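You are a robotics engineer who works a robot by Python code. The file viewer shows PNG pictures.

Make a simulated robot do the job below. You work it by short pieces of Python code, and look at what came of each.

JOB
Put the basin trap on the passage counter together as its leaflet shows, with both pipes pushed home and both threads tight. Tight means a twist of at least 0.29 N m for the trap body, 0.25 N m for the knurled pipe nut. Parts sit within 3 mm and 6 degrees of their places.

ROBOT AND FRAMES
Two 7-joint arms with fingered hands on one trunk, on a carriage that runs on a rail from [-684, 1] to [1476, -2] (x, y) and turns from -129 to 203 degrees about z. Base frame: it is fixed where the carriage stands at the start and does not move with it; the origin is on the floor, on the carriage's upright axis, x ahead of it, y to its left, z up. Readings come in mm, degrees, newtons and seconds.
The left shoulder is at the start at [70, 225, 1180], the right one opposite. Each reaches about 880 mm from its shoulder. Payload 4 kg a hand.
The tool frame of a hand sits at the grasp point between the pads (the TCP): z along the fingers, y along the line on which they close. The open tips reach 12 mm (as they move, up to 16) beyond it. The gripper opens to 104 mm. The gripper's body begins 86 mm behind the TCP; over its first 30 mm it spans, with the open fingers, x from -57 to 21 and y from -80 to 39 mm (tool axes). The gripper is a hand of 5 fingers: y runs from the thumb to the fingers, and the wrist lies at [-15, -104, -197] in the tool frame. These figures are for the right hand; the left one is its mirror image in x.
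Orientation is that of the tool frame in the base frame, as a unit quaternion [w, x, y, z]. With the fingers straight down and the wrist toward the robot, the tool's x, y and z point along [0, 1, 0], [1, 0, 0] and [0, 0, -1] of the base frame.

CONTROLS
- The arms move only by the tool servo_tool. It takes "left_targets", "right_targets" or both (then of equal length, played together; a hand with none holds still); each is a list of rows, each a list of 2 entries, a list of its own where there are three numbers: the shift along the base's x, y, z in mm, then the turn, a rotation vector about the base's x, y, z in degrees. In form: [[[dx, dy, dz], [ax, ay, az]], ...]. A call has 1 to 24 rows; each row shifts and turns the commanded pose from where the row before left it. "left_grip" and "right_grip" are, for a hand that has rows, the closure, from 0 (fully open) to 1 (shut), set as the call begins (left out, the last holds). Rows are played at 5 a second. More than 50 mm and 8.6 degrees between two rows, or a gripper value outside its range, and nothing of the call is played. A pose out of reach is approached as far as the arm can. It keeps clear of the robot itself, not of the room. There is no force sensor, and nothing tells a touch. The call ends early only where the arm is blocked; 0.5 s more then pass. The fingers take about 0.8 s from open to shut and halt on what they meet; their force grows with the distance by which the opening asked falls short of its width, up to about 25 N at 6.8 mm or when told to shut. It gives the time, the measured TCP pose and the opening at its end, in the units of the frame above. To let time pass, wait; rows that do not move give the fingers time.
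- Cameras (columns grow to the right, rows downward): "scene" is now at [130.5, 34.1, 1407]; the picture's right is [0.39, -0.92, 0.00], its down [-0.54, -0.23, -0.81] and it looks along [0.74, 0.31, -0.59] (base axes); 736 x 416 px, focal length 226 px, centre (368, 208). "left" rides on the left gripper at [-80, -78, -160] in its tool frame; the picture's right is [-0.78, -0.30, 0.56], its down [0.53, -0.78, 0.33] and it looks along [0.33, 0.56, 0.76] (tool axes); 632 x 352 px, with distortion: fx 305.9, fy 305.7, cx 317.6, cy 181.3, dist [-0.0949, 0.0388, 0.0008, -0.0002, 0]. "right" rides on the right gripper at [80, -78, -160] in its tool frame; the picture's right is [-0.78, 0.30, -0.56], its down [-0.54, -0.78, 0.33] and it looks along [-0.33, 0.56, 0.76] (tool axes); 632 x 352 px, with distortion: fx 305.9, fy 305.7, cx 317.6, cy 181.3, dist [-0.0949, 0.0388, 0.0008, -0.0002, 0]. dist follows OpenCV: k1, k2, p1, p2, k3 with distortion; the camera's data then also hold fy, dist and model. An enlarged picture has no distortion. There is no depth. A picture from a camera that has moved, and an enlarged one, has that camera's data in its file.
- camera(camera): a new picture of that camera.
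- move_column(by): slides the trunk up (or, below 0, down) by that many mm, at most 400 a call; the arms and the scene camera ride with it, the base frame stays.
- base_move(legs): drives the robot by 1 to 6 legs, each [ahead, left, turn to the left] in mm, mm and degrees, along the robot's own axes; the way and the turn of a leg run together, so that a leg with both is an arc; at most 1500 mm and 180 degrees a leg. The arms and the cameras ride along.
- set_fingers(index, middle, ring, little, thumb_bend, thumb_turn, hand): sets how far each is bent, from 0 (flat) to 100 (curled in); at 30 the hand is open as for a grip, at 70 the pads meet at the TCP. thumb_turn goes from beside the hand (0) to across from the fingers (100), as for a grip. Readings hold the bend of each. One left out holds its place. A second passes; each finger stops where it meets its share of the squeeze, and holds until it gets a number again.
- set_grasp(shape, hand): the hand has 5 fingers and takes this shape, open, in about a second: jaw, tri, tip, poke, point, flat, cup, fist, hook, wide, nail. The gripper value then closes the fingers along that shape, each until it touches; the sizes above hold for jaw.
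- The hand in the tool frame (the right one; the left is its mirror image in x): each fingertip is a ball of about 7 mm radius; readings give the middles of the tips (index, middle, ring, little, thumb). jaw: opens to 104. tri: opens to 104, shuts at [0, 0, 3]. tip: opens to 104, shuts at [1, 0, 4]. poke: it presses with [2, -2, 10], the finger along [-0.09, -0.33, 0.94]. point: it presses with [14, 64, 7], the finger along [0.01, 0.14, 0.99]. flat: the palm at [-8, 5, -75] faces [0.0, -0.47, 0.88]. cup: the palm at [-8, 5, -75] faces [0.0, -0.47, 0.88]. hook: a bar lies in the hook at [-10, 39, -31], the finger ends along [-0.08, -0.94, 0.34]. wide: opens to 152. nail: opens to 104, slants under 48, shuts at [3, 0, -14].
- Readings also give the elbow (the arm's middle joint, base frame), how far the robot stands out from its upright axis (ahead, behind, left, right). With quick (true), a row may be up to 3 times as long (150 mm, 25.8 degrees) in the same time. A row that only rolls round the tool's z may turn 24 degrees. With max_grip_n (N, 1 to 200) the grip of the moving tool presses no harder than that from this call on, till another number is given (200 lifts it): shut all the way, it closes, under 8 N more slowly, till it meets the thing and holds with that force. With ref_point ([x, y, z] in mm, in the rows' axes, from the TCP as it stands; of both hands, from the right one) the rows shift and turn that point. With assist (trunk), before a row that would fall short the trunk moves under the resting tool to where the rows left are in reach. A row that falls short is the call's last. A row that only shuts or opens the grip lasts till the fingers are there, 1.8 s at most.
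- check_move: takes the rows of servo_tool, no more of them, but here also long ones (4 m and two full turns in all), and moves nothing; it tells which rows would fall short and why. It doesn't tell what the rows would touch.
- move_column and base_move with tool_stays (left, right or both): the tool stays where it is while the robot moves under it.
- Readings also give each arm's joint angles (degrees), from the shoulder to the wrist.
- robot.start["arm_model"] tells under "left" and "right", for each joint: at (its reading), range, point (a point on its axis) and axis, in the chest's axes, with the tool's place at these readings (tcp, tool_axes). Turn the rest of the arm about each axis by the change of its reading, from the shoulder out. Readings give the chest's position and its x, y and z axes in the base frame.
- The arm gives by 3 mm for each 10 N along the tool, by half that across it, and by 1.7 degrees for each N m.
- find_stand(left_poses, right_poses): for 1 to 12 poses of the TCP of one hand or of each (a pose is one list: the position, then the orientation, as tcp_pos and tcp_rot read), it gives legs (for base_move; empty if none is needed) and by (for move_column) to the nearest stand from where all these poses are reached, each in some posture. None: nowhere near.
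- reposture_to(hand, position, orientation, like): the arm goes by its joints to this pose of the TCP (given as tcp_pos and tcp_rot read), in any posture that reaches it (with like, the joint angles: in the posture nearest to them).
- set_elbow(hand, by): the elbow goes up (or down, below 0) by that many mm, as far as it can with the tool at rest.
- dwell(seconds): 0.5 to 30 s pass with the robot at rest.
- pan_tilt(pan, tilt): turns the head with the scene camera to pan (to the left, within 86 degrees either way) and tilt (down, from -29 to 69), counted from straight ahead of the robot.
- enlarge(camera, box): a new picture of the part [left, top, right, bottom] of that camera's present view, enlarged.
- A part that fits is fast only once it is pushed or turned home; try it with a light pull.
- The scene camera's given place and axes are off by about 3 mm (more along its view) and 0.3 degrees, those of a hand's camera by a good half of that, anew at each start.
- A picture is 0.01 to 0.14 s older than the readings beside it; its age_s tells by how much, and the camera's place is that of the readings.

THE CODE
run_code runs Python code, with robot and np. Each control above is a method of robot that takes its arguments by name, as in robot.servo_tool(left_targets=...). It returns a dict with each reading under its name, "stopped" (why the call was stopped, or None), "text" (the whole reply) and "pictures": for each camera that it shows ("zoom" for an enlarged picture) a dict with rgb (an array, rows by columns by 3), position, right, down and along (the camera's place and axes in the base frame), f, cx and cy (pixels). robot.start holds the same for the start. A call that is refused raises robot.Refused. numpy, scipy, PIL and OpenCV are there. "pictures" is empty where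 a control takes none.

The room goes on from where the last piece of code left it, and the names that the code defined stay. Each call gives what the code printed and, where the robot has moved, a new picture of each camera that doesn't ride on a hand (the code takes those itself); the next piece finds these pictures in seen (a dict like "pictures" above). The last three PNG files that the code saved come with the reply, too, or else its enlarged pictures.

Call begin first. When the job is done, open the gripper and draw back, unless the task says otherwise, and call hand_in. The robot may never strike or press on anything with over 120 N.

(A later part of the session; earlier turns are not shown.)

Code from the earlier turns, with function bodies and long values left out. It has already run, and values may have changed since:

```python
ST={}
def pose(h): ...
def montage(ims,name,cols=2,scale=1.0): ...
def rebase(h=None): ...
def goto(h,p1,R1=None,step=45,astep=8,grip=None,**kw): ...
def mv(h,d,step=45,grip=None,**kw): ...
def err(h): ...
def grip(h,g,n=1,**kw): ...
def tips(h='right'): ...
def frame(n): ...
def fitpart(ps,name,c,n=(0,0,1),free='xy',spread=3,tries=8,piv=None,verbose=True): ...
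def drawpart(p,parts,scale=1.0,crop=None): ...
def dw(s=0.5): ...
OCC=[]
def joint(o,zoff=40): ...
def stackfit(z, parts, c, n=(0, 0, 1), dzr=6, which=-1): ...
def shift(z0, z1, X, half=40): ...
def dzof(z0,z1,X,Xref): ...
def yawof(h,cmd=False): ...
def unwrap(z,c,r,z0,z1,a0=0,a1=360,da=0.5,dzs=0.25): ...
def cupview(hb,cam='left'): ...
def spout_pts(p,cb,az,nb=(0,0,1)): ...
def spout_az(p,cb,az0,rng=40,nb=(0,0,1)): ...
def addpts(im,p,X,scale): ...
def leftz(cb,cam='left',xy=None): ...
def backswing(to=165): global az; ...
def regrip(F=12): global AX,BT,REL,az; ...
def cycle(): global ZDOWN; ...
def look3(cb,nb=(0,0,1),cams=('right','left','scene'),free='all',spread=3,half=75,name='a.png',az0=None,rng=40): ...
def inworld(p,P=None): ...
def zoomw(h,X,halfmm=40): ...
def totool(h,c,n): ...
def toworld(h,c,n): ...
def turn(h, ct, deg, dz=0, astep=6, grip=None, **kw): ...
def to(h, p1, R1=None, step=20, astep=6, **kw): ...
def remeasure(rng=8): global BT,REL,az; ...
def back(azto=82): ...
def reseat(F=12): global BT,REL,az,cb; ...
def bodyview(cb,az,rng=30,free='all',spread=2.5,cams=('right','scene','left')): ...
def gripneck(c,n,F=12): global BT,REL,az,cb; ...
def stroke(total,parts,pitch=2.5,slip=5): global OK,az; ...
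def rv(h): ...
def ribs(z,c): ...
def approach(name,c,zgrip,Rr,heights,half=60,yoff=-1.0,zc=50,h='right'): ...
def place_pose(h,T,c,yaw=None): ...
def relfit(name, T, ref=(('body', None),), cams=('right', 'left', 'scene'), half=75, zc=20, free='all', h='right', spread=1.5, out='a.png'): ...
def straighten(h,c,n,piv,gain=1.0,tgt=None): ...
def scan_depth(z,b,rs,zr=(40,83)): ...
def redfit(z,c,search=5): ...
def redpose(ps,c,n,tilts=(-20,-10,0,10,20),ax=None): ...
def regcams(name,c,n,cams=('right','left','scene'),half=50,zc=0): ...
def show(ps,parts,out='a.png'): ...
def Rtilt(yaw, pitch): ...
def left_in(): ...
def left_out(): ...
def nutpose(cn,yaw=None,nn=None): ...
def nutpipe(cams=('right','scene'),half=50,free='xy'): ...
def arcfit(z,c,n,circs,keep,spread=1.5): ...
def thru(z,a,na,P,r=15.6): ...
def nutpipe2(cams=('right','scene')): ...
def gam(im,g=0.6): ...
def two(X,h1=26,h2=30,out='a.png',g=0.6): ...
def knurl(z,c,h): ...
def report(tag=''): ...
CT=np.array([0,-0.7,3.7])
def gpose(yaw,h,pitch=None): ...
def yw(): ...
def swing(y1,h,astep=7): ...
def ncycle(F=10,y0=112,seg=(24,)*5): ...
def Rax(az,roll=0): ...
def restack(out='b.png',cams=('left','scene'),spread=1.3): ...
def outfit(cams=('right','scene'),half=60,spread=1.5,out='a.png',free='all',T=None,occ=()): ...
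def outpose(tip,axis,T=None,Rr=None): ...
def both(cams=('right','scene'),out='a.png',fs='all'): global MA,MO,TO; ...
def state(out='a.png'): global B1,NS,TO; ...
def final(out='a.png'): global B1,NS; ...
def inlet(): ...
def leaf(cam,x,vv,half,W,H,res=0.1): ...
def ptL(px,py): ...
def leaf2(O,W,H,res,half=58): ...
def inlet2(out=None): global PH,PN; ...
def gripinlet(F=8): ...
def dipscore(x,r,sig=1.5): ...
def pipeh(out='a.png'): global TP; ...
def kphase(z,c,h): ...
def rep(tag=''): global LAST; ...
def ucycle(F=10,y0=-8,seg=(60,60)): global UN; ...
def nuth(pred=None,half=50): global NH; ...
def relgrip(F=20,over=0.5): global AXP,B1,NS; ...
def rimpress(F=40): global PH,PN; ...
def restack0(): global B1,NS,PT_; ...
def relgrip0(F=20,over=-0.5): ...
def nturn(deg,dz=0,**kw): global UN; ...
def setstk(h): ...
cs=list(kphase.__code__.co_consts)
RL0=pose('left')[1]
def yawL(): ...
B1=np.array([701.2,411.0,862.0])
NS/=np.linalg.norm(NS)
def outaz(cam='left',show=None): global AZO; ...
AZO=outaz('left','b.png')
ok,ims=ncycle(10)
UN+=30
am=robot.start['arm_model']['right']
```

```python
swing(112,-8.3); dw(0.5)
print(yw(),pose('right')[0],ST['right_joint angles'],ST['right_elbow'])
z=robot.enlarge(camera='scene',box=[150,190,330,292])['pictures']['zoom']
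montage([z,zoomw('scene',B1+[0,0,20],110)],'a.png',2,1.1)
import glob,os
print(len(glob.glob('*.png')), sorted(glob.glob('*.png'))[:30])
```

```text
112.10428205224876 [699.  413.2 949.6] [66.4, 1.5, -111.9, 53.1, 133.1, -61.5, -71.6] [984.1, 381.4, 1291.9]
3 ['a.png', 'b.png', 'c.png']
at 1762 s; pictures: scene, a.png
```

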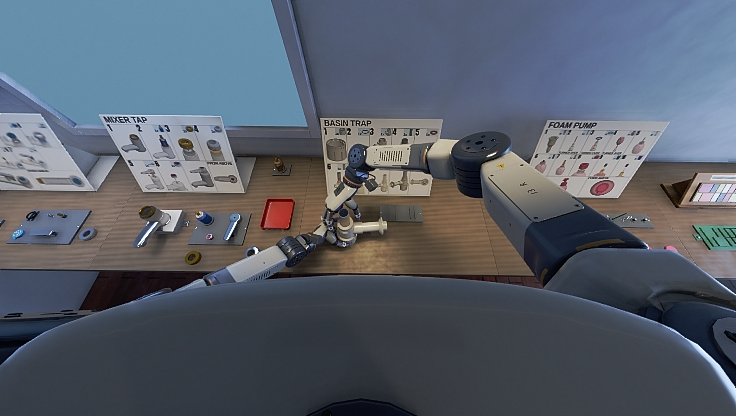

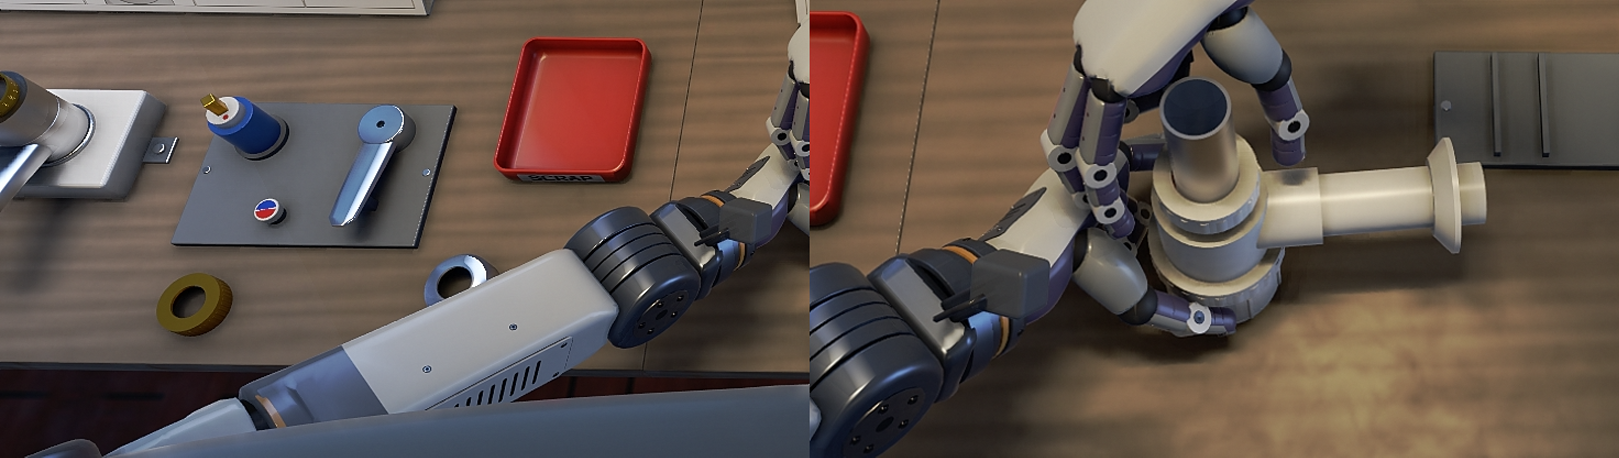

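```python
NH=-8.3
ok,ims=ncycle(12,112,(24,24,20)); print('ok',ok,'UN',UN)
outaz()
print(ST['right_joint angles'])
montage([ims[0],ims[-1]],'a.png',2)
```

```text
grip centre off [0.66 1.09 1.9 ]
closed yaw 112.0 h -8.5 s 0.52 body [701.7 410.4] ph 10.0 rel 18.0 q 0.33 err [0. 0. 0.] rvR 0.00 yawL 0.06 w 44.4 53.7
 yaw 88.3 h -8.4 s 0.57 body [702.7 410.8] ph 7.6 rel 19.3 q 0.61 err [ 0.2 -0.4 -0.2] rvR 0.39 yawL 0.06 w 43.9 53.7
 yaw 64.3 h -8.5 s 0.67 body [702.7 410.8] ph 1.9 rel 17.6 q 0.69 err [-0.2  0.5  0. ] rvR 0.33 yawL 0.06 w 43.9 53.7
 yaw 44.0 h -8.8 s 0.69 body [701.8 410.7] ph 1.8 rel 17.8 q 0.68 err [-0.9  0.6 -0.1] rvR 0.09 yawL 0.06 w 43.4 53.7
ok True UN 36
outlet az 5.1, flange from axis 122.6
[84.9, 5.7, -146.3, 93.0, 149.1, 18.2, -16.3]
at 1772 s; pictures: scene, a.png
```

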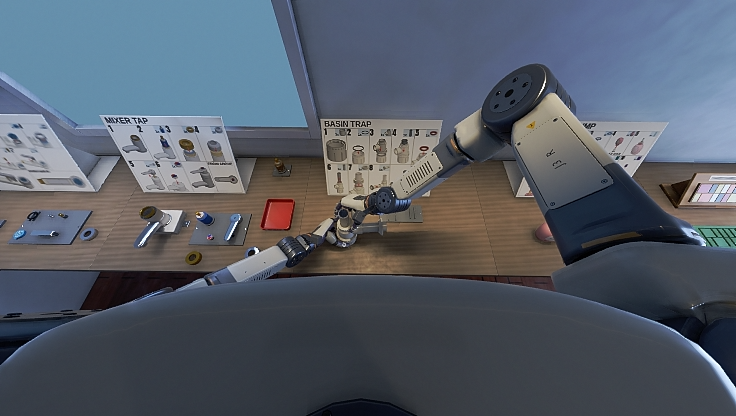

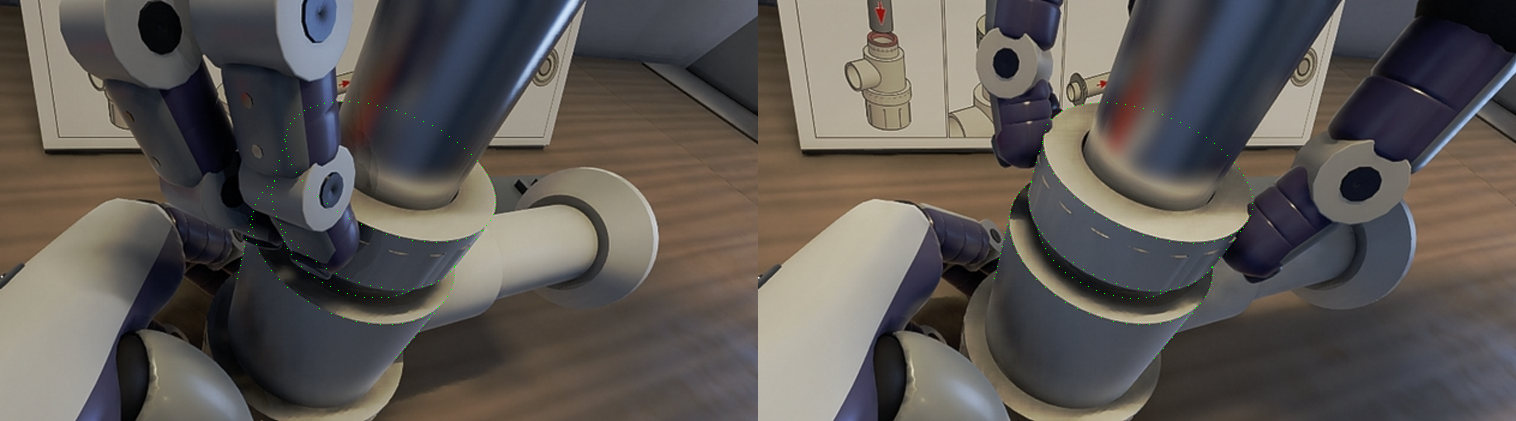

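```python
ok,ims=ncycle(20,112,(20,16,8,8,8,8)); print('ok',ok,'UN',UN)
outaz()
print(ST['right_joint angles'])
montage([ims[0],ims[-1]],'a.png',2)
```

```text
grip centre off [ 0.35 -1.42  0.25]
closed yaw 112.0 h -9.1 s 0.52 body [701. 410.] ph 2.0 rel 10.0 q 0.39 err [0. 0. 0.] rvR 0.00 yawL 0.06 w 40.9 53.6
 yaw 92.1 h -9.1 s 0.54 body [701.6 410.9] ph 2.5 rel 10.4 q 0.44 err [-1.1  1.   1. ] rvR 0.13 yawL -0.09 w 40.2 53.6
 yaw 76.0 h -9.3 s 0.63 body [701.9 410.4] ph 5.7 rel 9.7 q 0.66 err [-0.2  0.6  1.1] rvR 0.04 yawL -0.20 w 40.5 53.6
 yaw 68.3 h -9.0 s 0.63 body [702.9 410.6] ph 19.5 rel 11.3 q 0.69 err [0.4 0.8 1.9] rvR 0.31 yawL -0.35 w 40.1 53.6
STOP
ok False UN -8
outlet az 3.7, flange from axis 122.6
[72.3, 16.2, -122.2, 82.5, 125.1, -16.3, -27.9]
at 1784 s; pictures: scene, a.png
```

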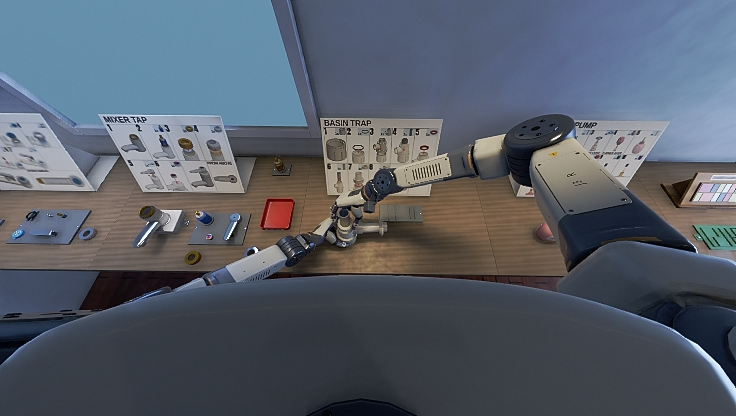

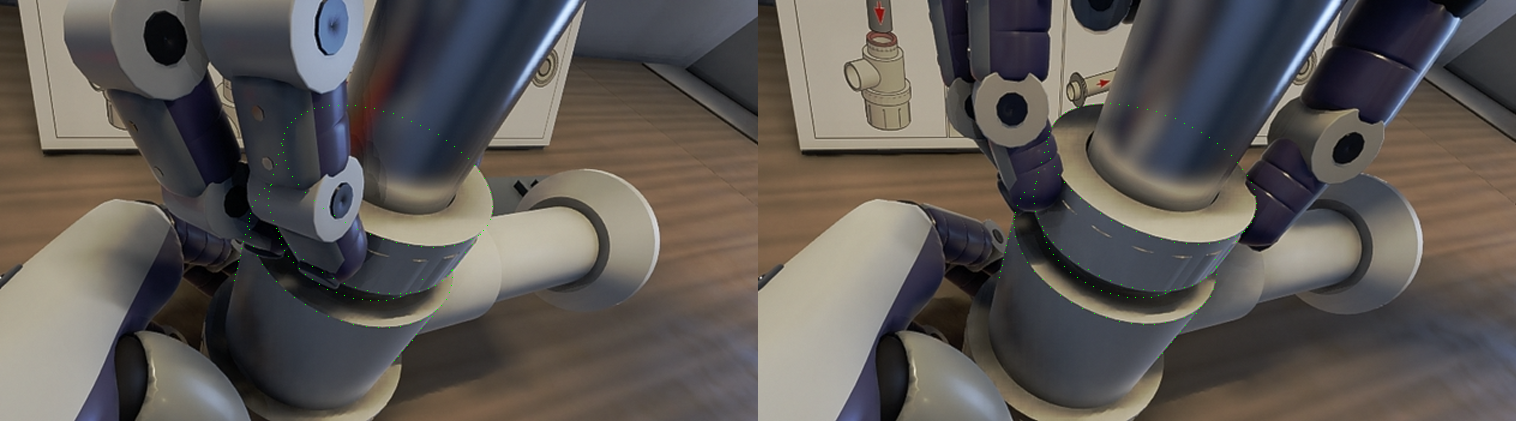

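```python
for i in range(7):
    nturn(-4,-4*2.5/360,ct=CT); dw(0.5)
    rep('s%d'%i); az=outaz()
    print('    rvR',rv('right'),'rvL',np.degrees((pose('left')[1]*RL0.inv()).as_rotvec()))
    if rv('right')[2]>1.05 or yawL()<-0.8 or ST['right_grip_width']<35: break
c0=B1+NS*83.4
montage([zoomw('scene',c0+[0,0,-20],90),zoomw('left',c0+[0,0,-20],70)],'a.png',2,1.25)
```

```text
s0 yaw 64.3 h -9.2 s 0.65 body [701.6 410.7] ph 15.5 rel 11.1 q 0.69 err [-0.8  0.3  1. ] rvR 0.38 yawL -0.29 w 40.3 53.5
outlet az 3.4, flange from axis 122.6
    rvR [ 0.22 -0.08  0.38] rvL [-0.37 -0.15 -0.29]
s1 yaw 60.4 h -9.0 s 0.66 body [702.  411.3] ph 12.0 rel 11.6 q 0.67 err [-0.2 -0.   0.9] rvR 0.44 yawL -0.35 w 39.2 52.4
outlet az 2.5, flange from axis 122.7
    rvR [-0.09 -0.2   0.44] rvL [-0.22 -0.   -0.35]
s2 yaw 56.5 h -9.4 s 0.68 body [703.7 410.8] ph 7.2 rel 10.8 q 0.70 err [-0.3  1.  -0.2] rvR 0.52 yawL -0.45 w 39.3 51.7
outlet az 6.1, flange from axis 122.6
    rvR [0.07 0.   0.52] rvL [-0.17 -0.   -0.45]
s3 yaw 52.3 h -9.3 s 0.67 body [704.8 411.2] ph 4.4 rel 12.1 q 0.71 err [0.9 0.4 0.2] rvR 0.35 yawL -0.81 w 39.2 51.5
outlet az 7.0, flange from axis 122.7
    rvR [ 0.09 -0.41  0.35] rvL [-0.14 -0.   -0.81]
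at 1789 s; pictures: scene, a.png
```

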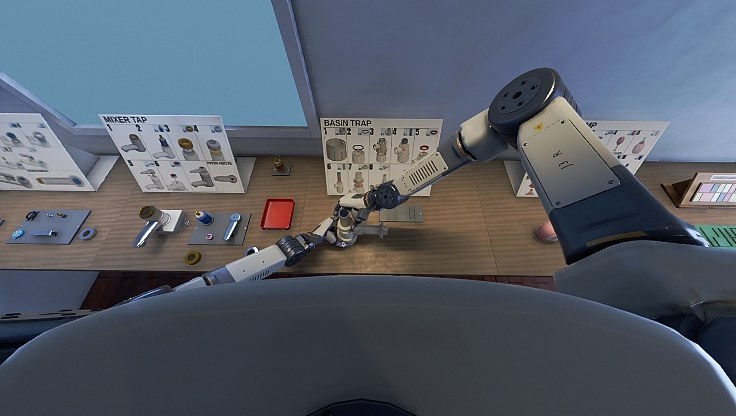

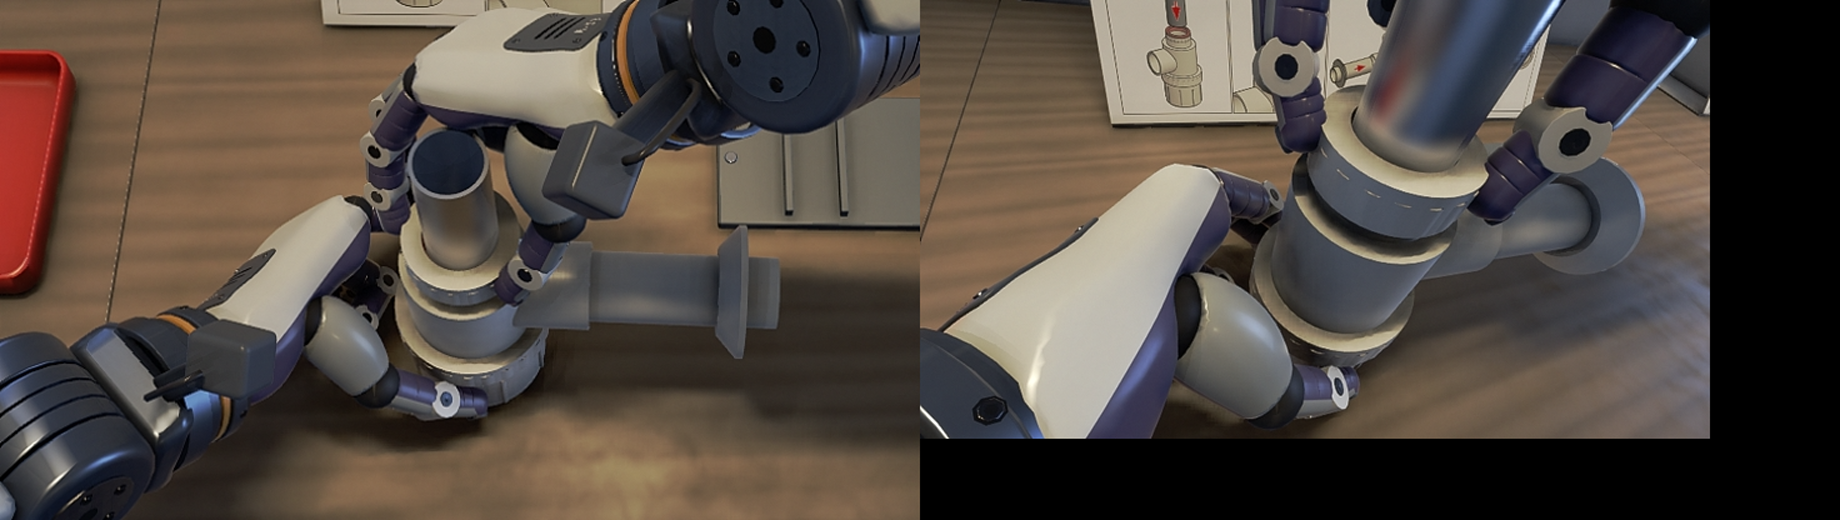

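```python
nturn(1.5,0,ct=CT); dw(0.5)
grip('right',1.0,1,max_grip_n=4)
grip('right',0.3,3); dw(0.5)
print('after release yawL',yawL(),ST['left_grip_width'],tips('left')[[0,1,4]])
swing(112,-9.0); dw(0.5)
grip('left',1.0,2,max_grip_n=4); grip('left',0.3,2); dw(0.5)
setstk(-9.0)
c,n=restack('b.png',('left','scene'))
B1=c.copy(); NS=n.copy()
p,Rl=pose('left'); print('grip centre',p+Rl.apply([0,-1.3,3.7]),'cup',B1-NS*20)
AZO=1.0; outaz('scene'); outaz('left')
```

```text
after release yawL -0.04651308734550732 52.5 [[ -9.5  33.1   4.4]
 [  9.9  32.5   2.9]
 [ -0.7 -40.1   3.4]]
stk at [703.88 410.29 862.04] n [0.003, 0.003, 1.0] score 0.64
grip centre [704.15 412.79 842.33] cup [703.81 410.24 842.04]
outlet az -0.4, flange from axis 122.6
outlet az 0.4, flange from axis 122.6
at 1799 s; pictures: scene, b.png
```

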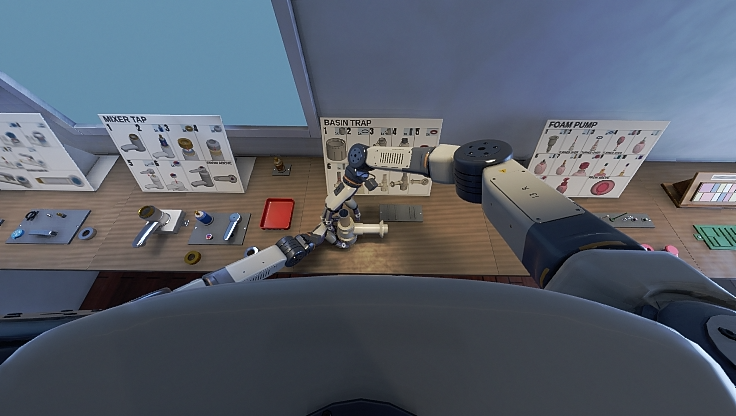

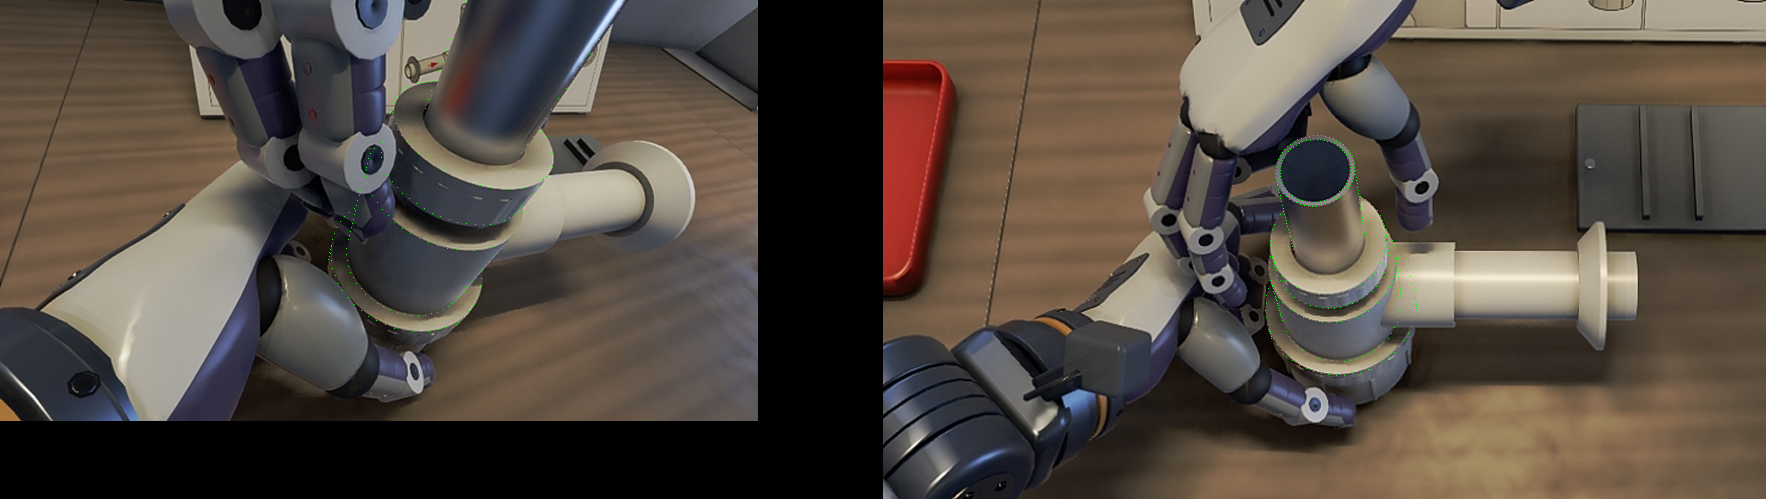

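```python
rebase('left'); mv('left',[1.4,-1.6,0],step=1); dw(0.5)
grip('left',1.0,3,max_grip_n=4); dw(0.5)
grip('left',1.0,2,max_grip_n=12); grip('left',1.0,2,max_grip_n=25); dw(0.5)
print(ST['left_grip_width'],tips('left')[[0,1,4]],pose('left')[0],err('left'))
c,n=restack('b.png',('left','scene'))
B1=c.copy(); NS=n.copy(); AXP=B1+NS*83.4+np.array([0.3,0.5,-0.3])
RL0=pose('left')[1]
AZO=0.3; AZO=outaz('left')
NH=-9.1
ok,ims=ncycle(22,112,(4,))
outaz()
print('    rvR',rv('right'),'rvL',np.degrees((pose('left')[1]*RL0.inv()).as_rotvec()))
for i in range(6):
    nturn(-4,-4*2.5/360,ct=CT); dw(0.5)
    rep('s%d'%i); az=outaz()
    print('    rvR',rv('right'),'rvL',np.degrees((pose('left')[1]*RL0.inv()).as_rotvec()))
    if (rv('right')[2]>1.0 and yawL()<-0.6) or yawL()<-1.2 or ST['right_grip_width']<35 or ST['left_grip_width']<48: break
c0=B1+NS*83.4
montage([zoomw('scene',c0+[0,0,-20],90),zoomw('left',c0+[0,0,-20],70)],'a.png',2,1.25)
```

```text
50.2 [[ -8.8  33.2   4.3]
 [  8.7  33.7   3.7]
 [ -0.1 -37.9   2.7]] [702.7 412.4 846.6] (array([-0.1, -0.1,  1.8]), array([0., 0., 0.]))
stk at [704.71 409.77 862.96] n [0.016, 0.006, 1.0] score 0.68
outlet az -0.1, flange from axis 122.6
grip centre off [0.09 0.74 0.22]
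closed yaw 112.3 h -9.3 s 0.52 body [704.6 409.5] ph 6.9 rel 14.6 q 0.34 err [0. 0. 0.] rvR 0.00 yawL -0.00 w 40.6 49.6
 yaw 108.4 h -9.2 s 0.53 body [704.  409.7] ph 7.4 rel 19.1 q 0.44 err [0.  0.1 0.5] rvR 0.03 yawL -0.20 w 40.1 49.6
outlet az -1.1, flange from axis 122.6
    rvR [-0.14  0.04  0.03] rvL [-0.16 -0.   -0.2 ]
s0 yaw 104.8 h -9.2 s 0.51 body [704.4 409.1] ph 3.6 rel 18.8 q 0.57 err [ 0.4 -0.5  0.7] rvR 0.46 yawL -0.35 w 39.8 50.0
outlet az -2.7, flange from axis 122.7
    rvR [-0.48 -0.03  0.46] rvL [-0.22  0.05 -0.35]
s1 yaw 101.2 h -9.2 s 0.54 body [703.1 409. ] ph 19.7 rel 18.5 q 0.63 err [ 0.4 -0.4  0.6] rvR 0.87 yawL -0.71 w 40.1 49.9
outlet az -3.1, flange from axis 122.8
    rvR [-0.43  0.03  0.87] rvL [-0.19  0.15 -0.71]
s2 yaw 97.3 h -9.3 s 0.54 body [702.7 408.9] ph 15.2 rel 17.9 q 0.52 err [ 0.2 -0.5  0.3] rvR 0.92 yawL -0.81 w 39.8 49.9
outlet az -3.4, flange from axis 122.8
    rvR [-0.16 -0.05  0.92] rvL [-0.14 -0.   -0.81]
s3 yaw 93.6 h -9.2 s 0.56 body [703.  408.7] ph 12.2 rel 18.6 q 0.53 err [ 0.5 -1.   1.1] rvR 1.24 yawL -1.02 w 39.8 49.7
outlet az -1.8, flange from axis 122.7
    rvR [-0.16  0.15  1.24] rvL [-0.05  0.15 -1.02]
at 1817 s; pictures: scene, b.png, a.png
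```

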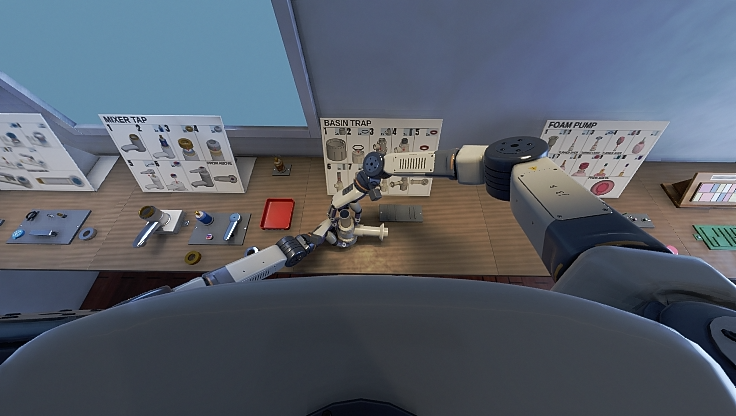

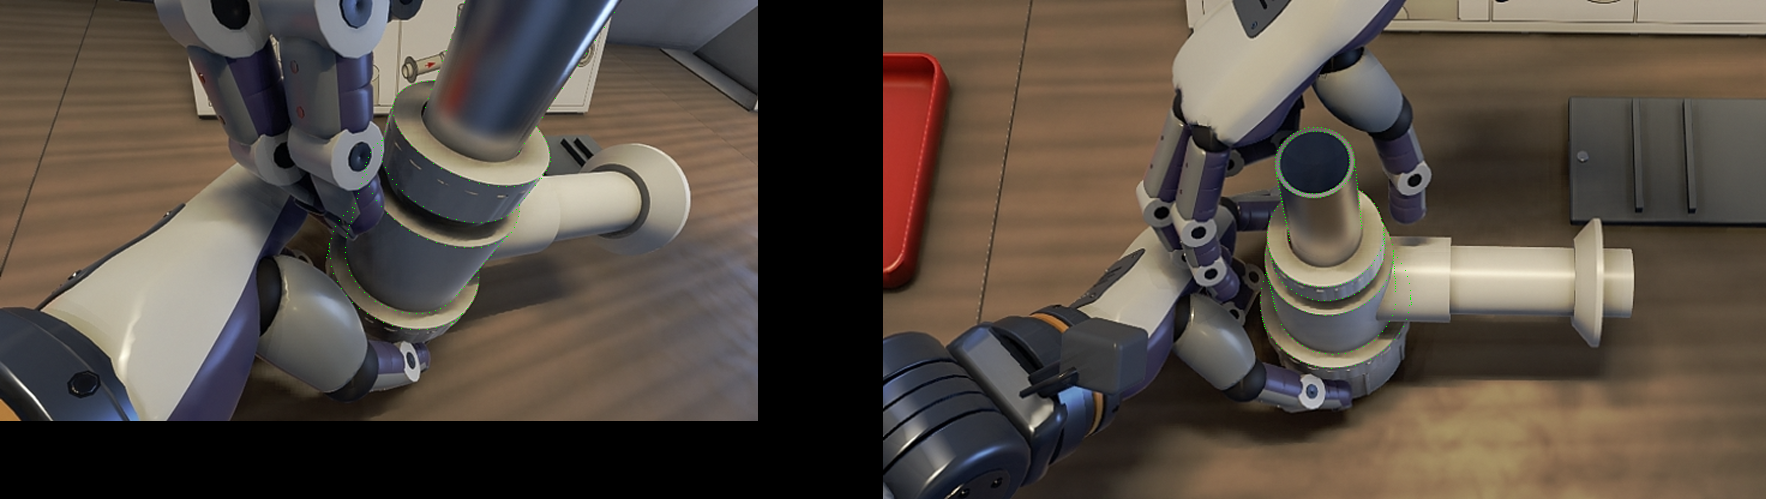

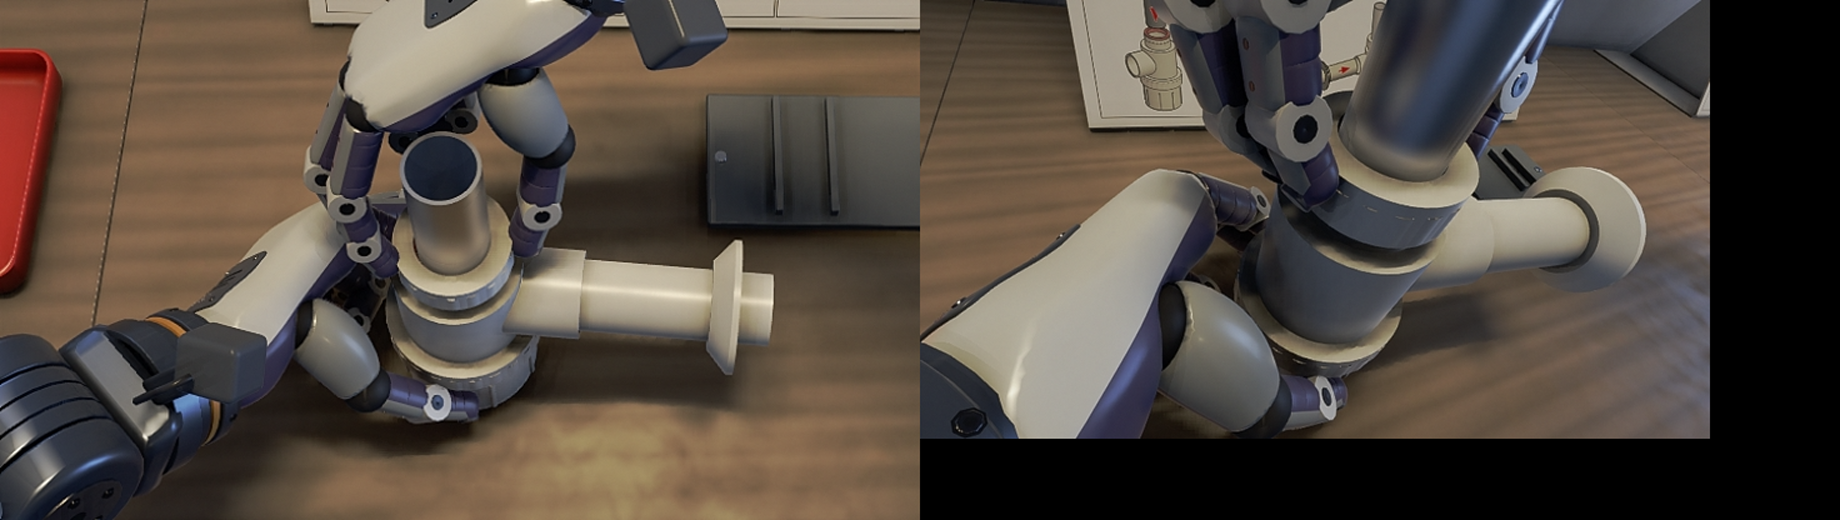

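```python
nturn(2.0,0,ct=CT); dw(0.5); rep('eased')
grip('right',1.0,1,max_grip_n=10); grip('right',1.0,1,max_grip_n=4)
grip('right',0.3,3); dw(0.5)
rep('open'); AZO=-2; outaz('left'); outaz('scene')
rebase('right')
print(pose('right')[0],yw(),ST['right_joint angles'])
c0=B1+NS*83.4
montage([zoomw('scene',c0+[0,0,-20],90),zoomw('right',c0+[0,0,20],70)],'a.png',2,1.25)
```

```text
eased yaw 94.8 h -9.3 s 0.56 body [703.3 408.5] ph 12.7 rel 17.9 q 0.50 err [ 0.5 -1.   1.1] rvR 0.47 yawL -0.72 w 39.8 50.1
open yaw 93.9 h -9.3 s 0.65 body [702.1 408.8] ph 16.9 rel 3.0 q 0.69 err [ 0.4 -0.8  1.1] rvR -0.42 yawL 0.05 w 74.1 49.5
outlet az -0.5, flange from axis 122.6
outlet az -1.3, flange from axis 122.6
[706.2 412.1 949.6] 93.90861319299448 [65.2, 11.7, -108.3, 67.4, 126.2, -46.2, -54.5]
at 1821 s; pictures: scene, a.png
```

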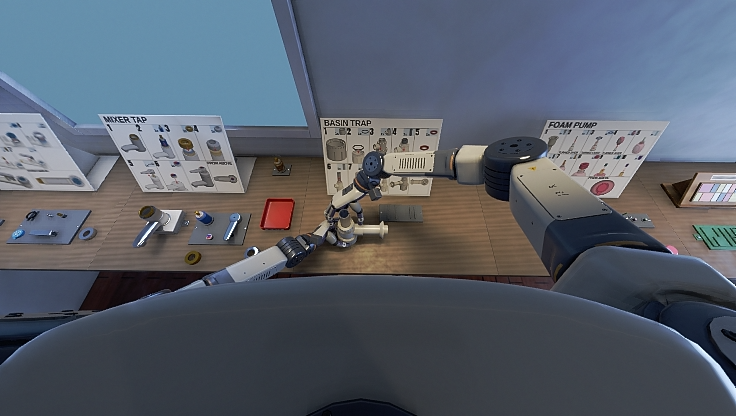

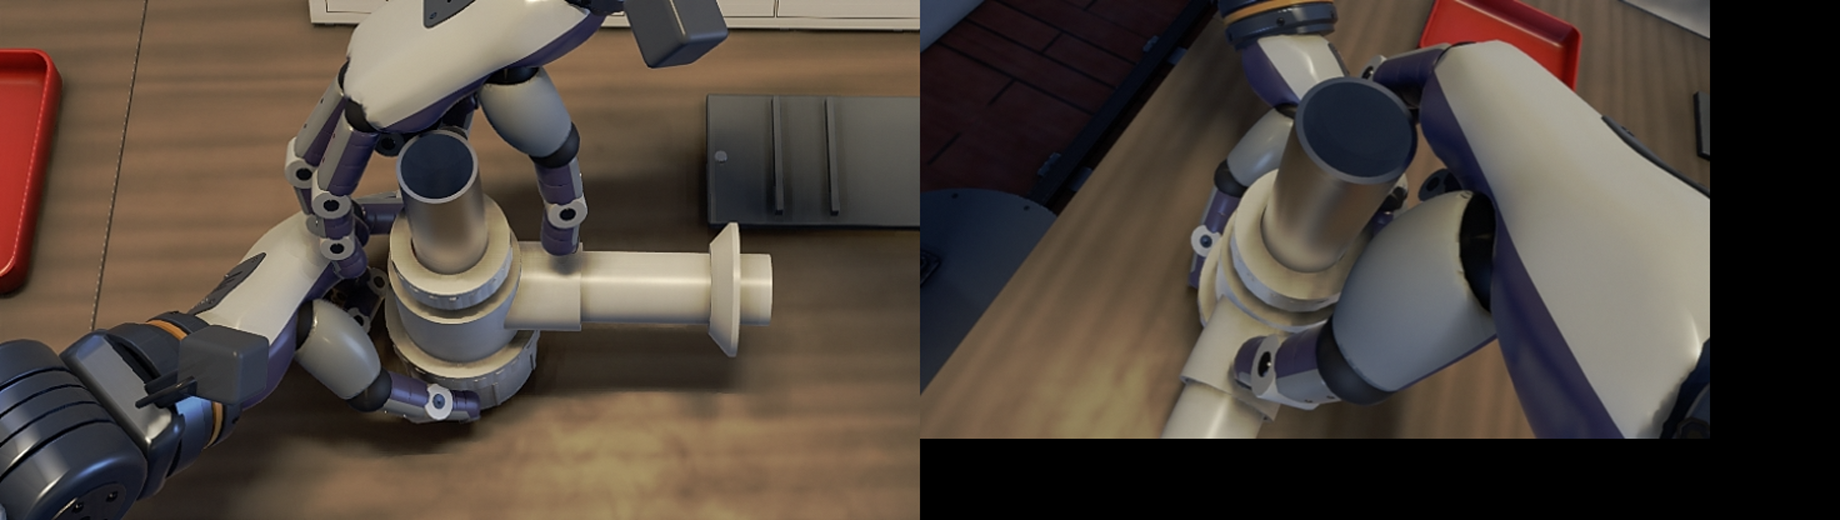

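```python
mv('right',[0,3,30],step=8); mv('right',[0,5,75],step=15); dw(0.5)
print(pose('right')[0])
c,n=restack('b.png',('left','scene','right'))
B1=c.copy(); NS=n.copy(); PT_=B1+NS*158.6
MA=np.array([np.cos(np.radians(-1)),np.sin(np.radians(-1)),0])
final('a.png')
```

```text
[ 706.   423.3 1053.5]
stk at [703.7  409.72 861.24] n [0.007, 0.008, 1.0] score 0.62
stk at [703.68 409.69 861.3 ] n [0.007, 0.008, 1.0] score 0.65
out at [735.29 411.07 896.43] n [1.0, -0.013, 0.021] score 0.37
cup bottom [703.38 409.35 819.61] lean [0.41 0.46] outlet az/el [-0.75  1.2 ] end from axis 31.2 off [ 0.16  1.45 -6.83] angle to axis 88.4
at 1825 s; pictures: scene, b.png, a.png
```

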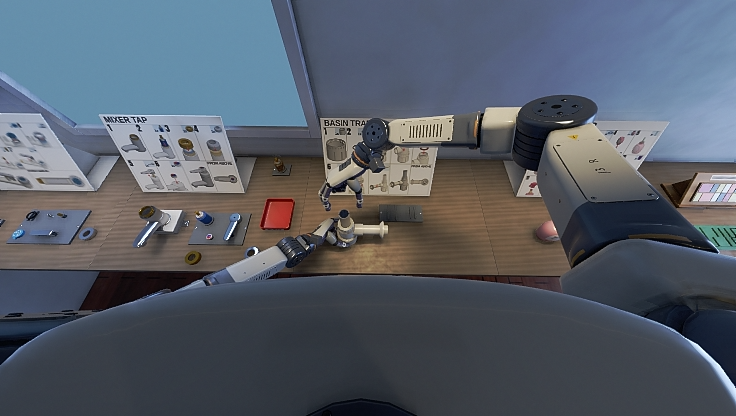

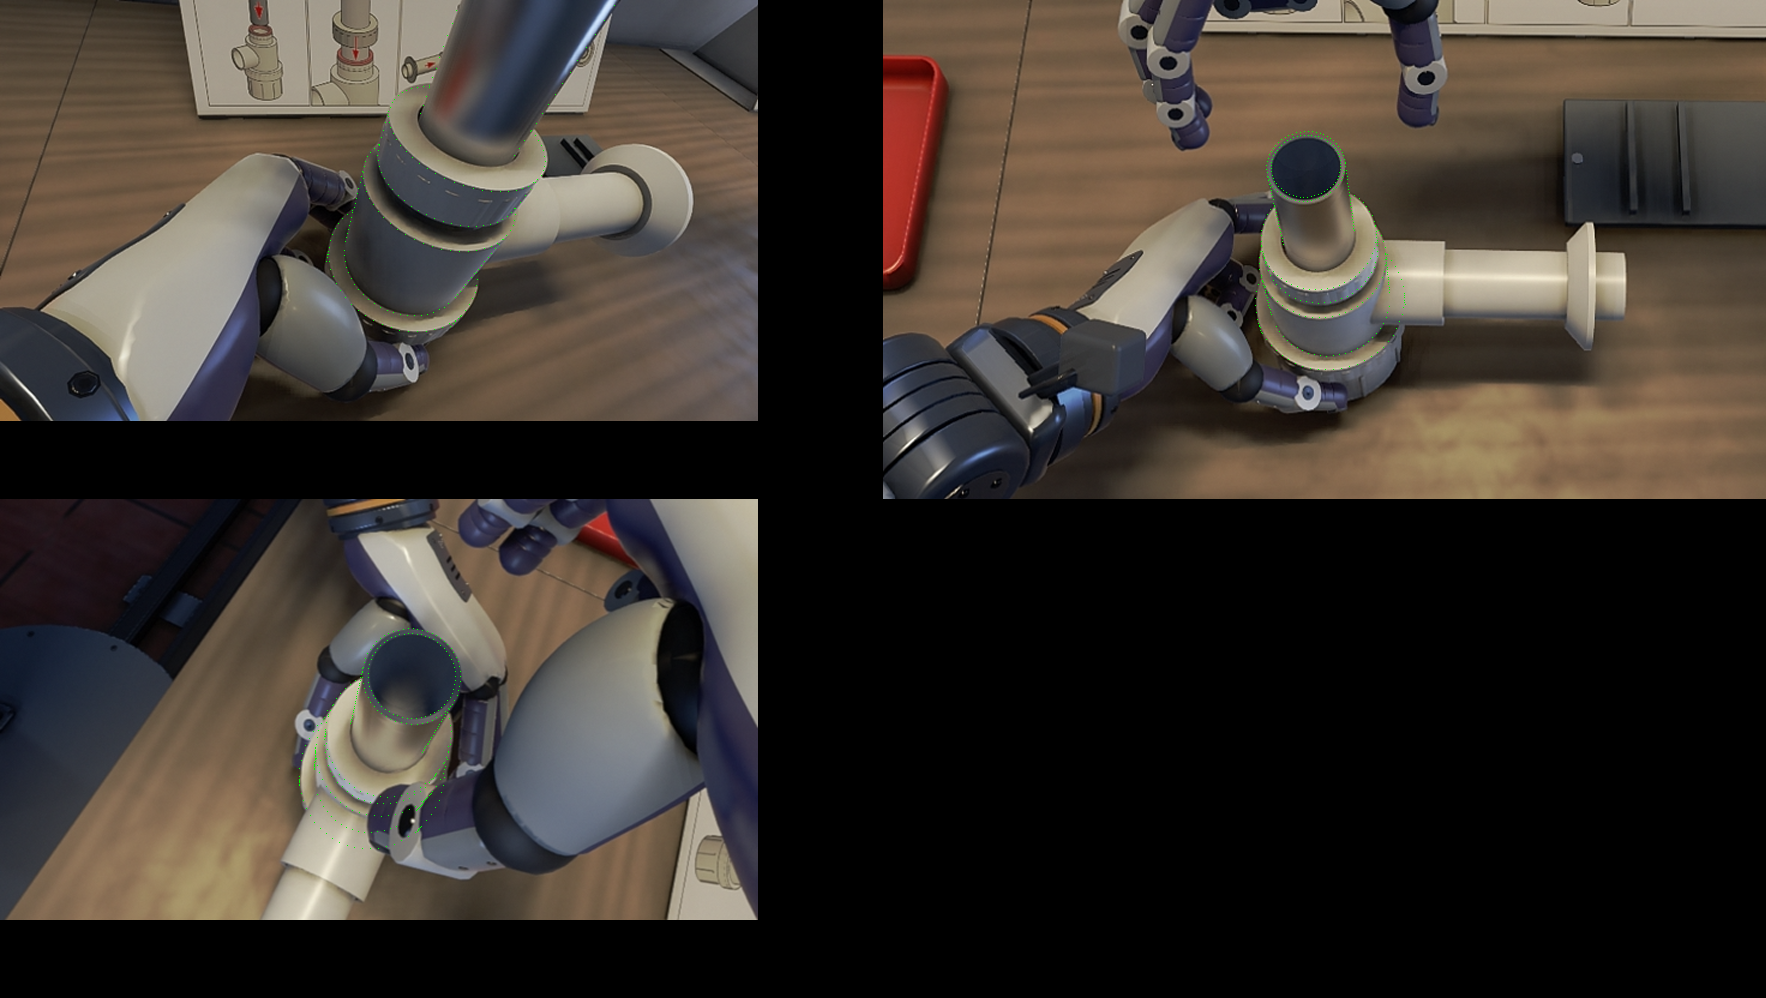

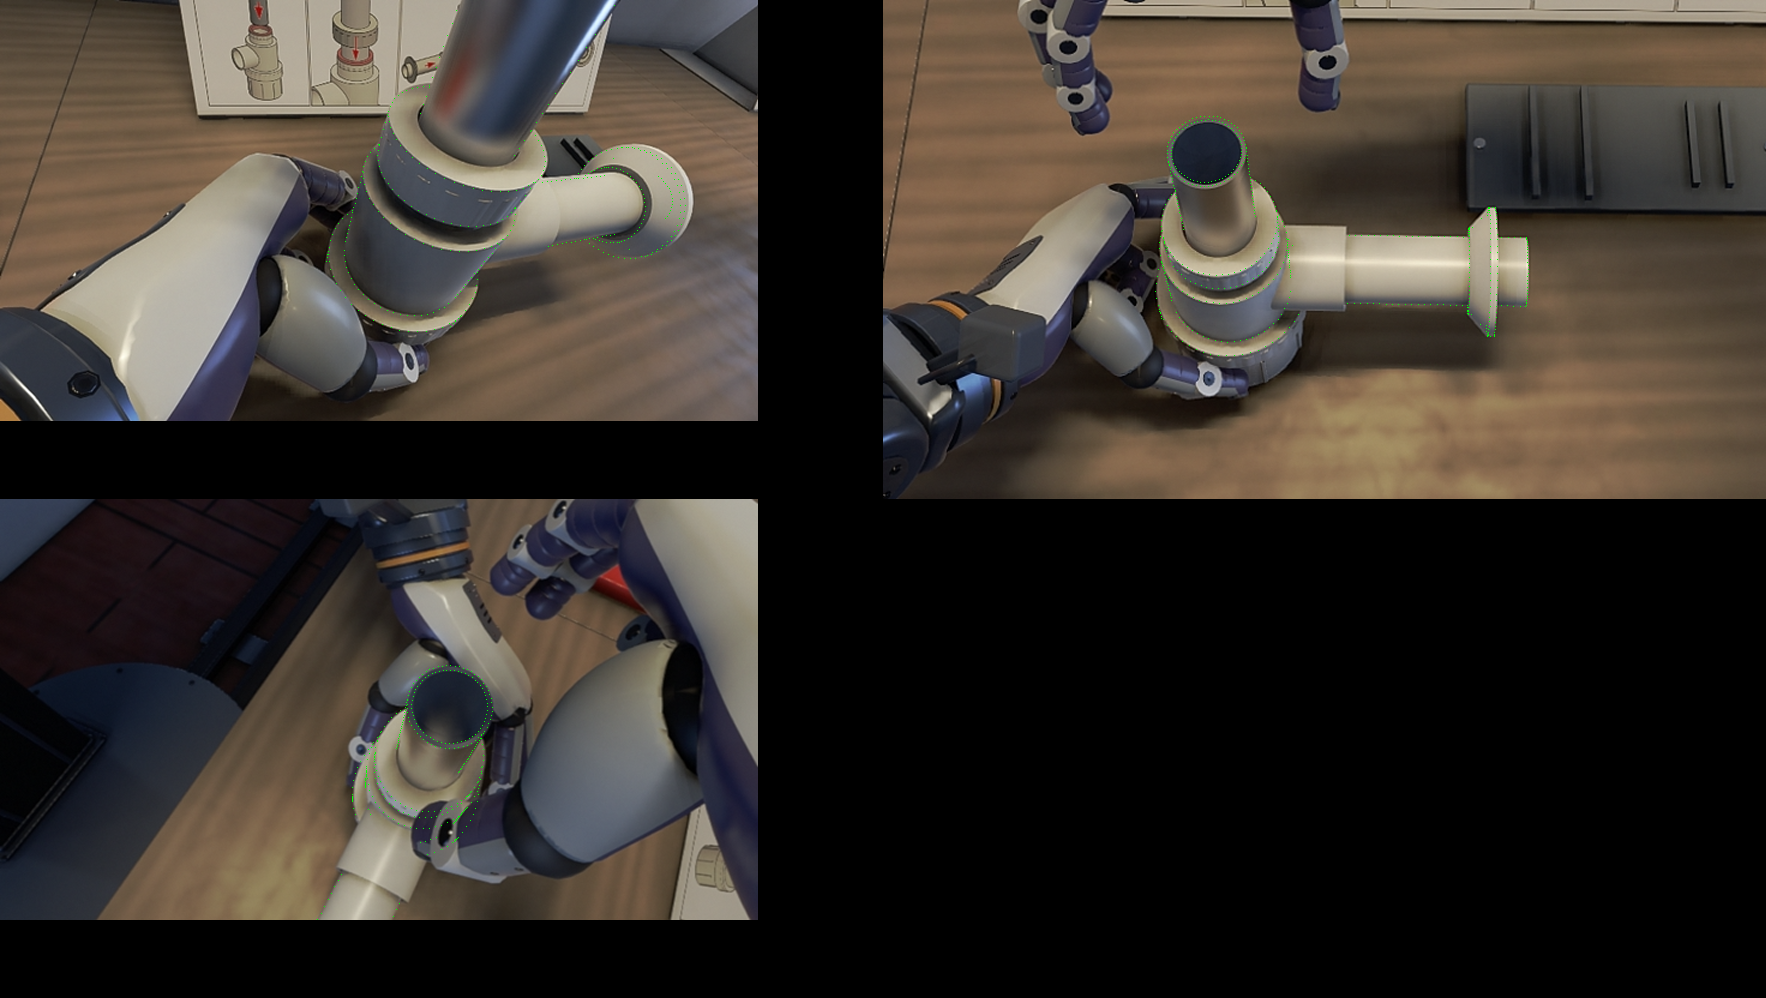

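```python
grip('left',1.0,2,max_grip_n=12); grip('left',1.0,2,max_grip_n=4); dw(0.5)
grip('left',0.38,2); grip('left',0.25,2); dw(0.5)
left_out()
print(pose('left')[0],ST['left_grip_width'])
goto('right',[800,400,1090],Rtilt(80,82),step=20,astep=5); dw(0.5)
c,n=restack('b.png',('left','scene','right'))
B1=c.copy(); NS=n.copy(); PT_=B1+NS*158.6
final('a.png')
```

```text
[592.4 417.1 913.9] 95.7
stk at [704.53 409.62 861.89] n [0.006, 0.004, 1.0] score 0.72
stk at [704.74 409.61 861.87] n [0.005, 0.004, 1.0] score 0.74
out at [735.41 409.14 901.19] n [1.0, -0.031, -0.001] score 0.50
cup bottom [704.55 409.43 820.17] lean [0.26 0.24] outlet az/el [-1.79 -0.08] end from axis 30.5 off [ 0.01  0.32 -1.94] angle to axis 89.8
at 1837 s; pictures: scene, b.png, a.png
```

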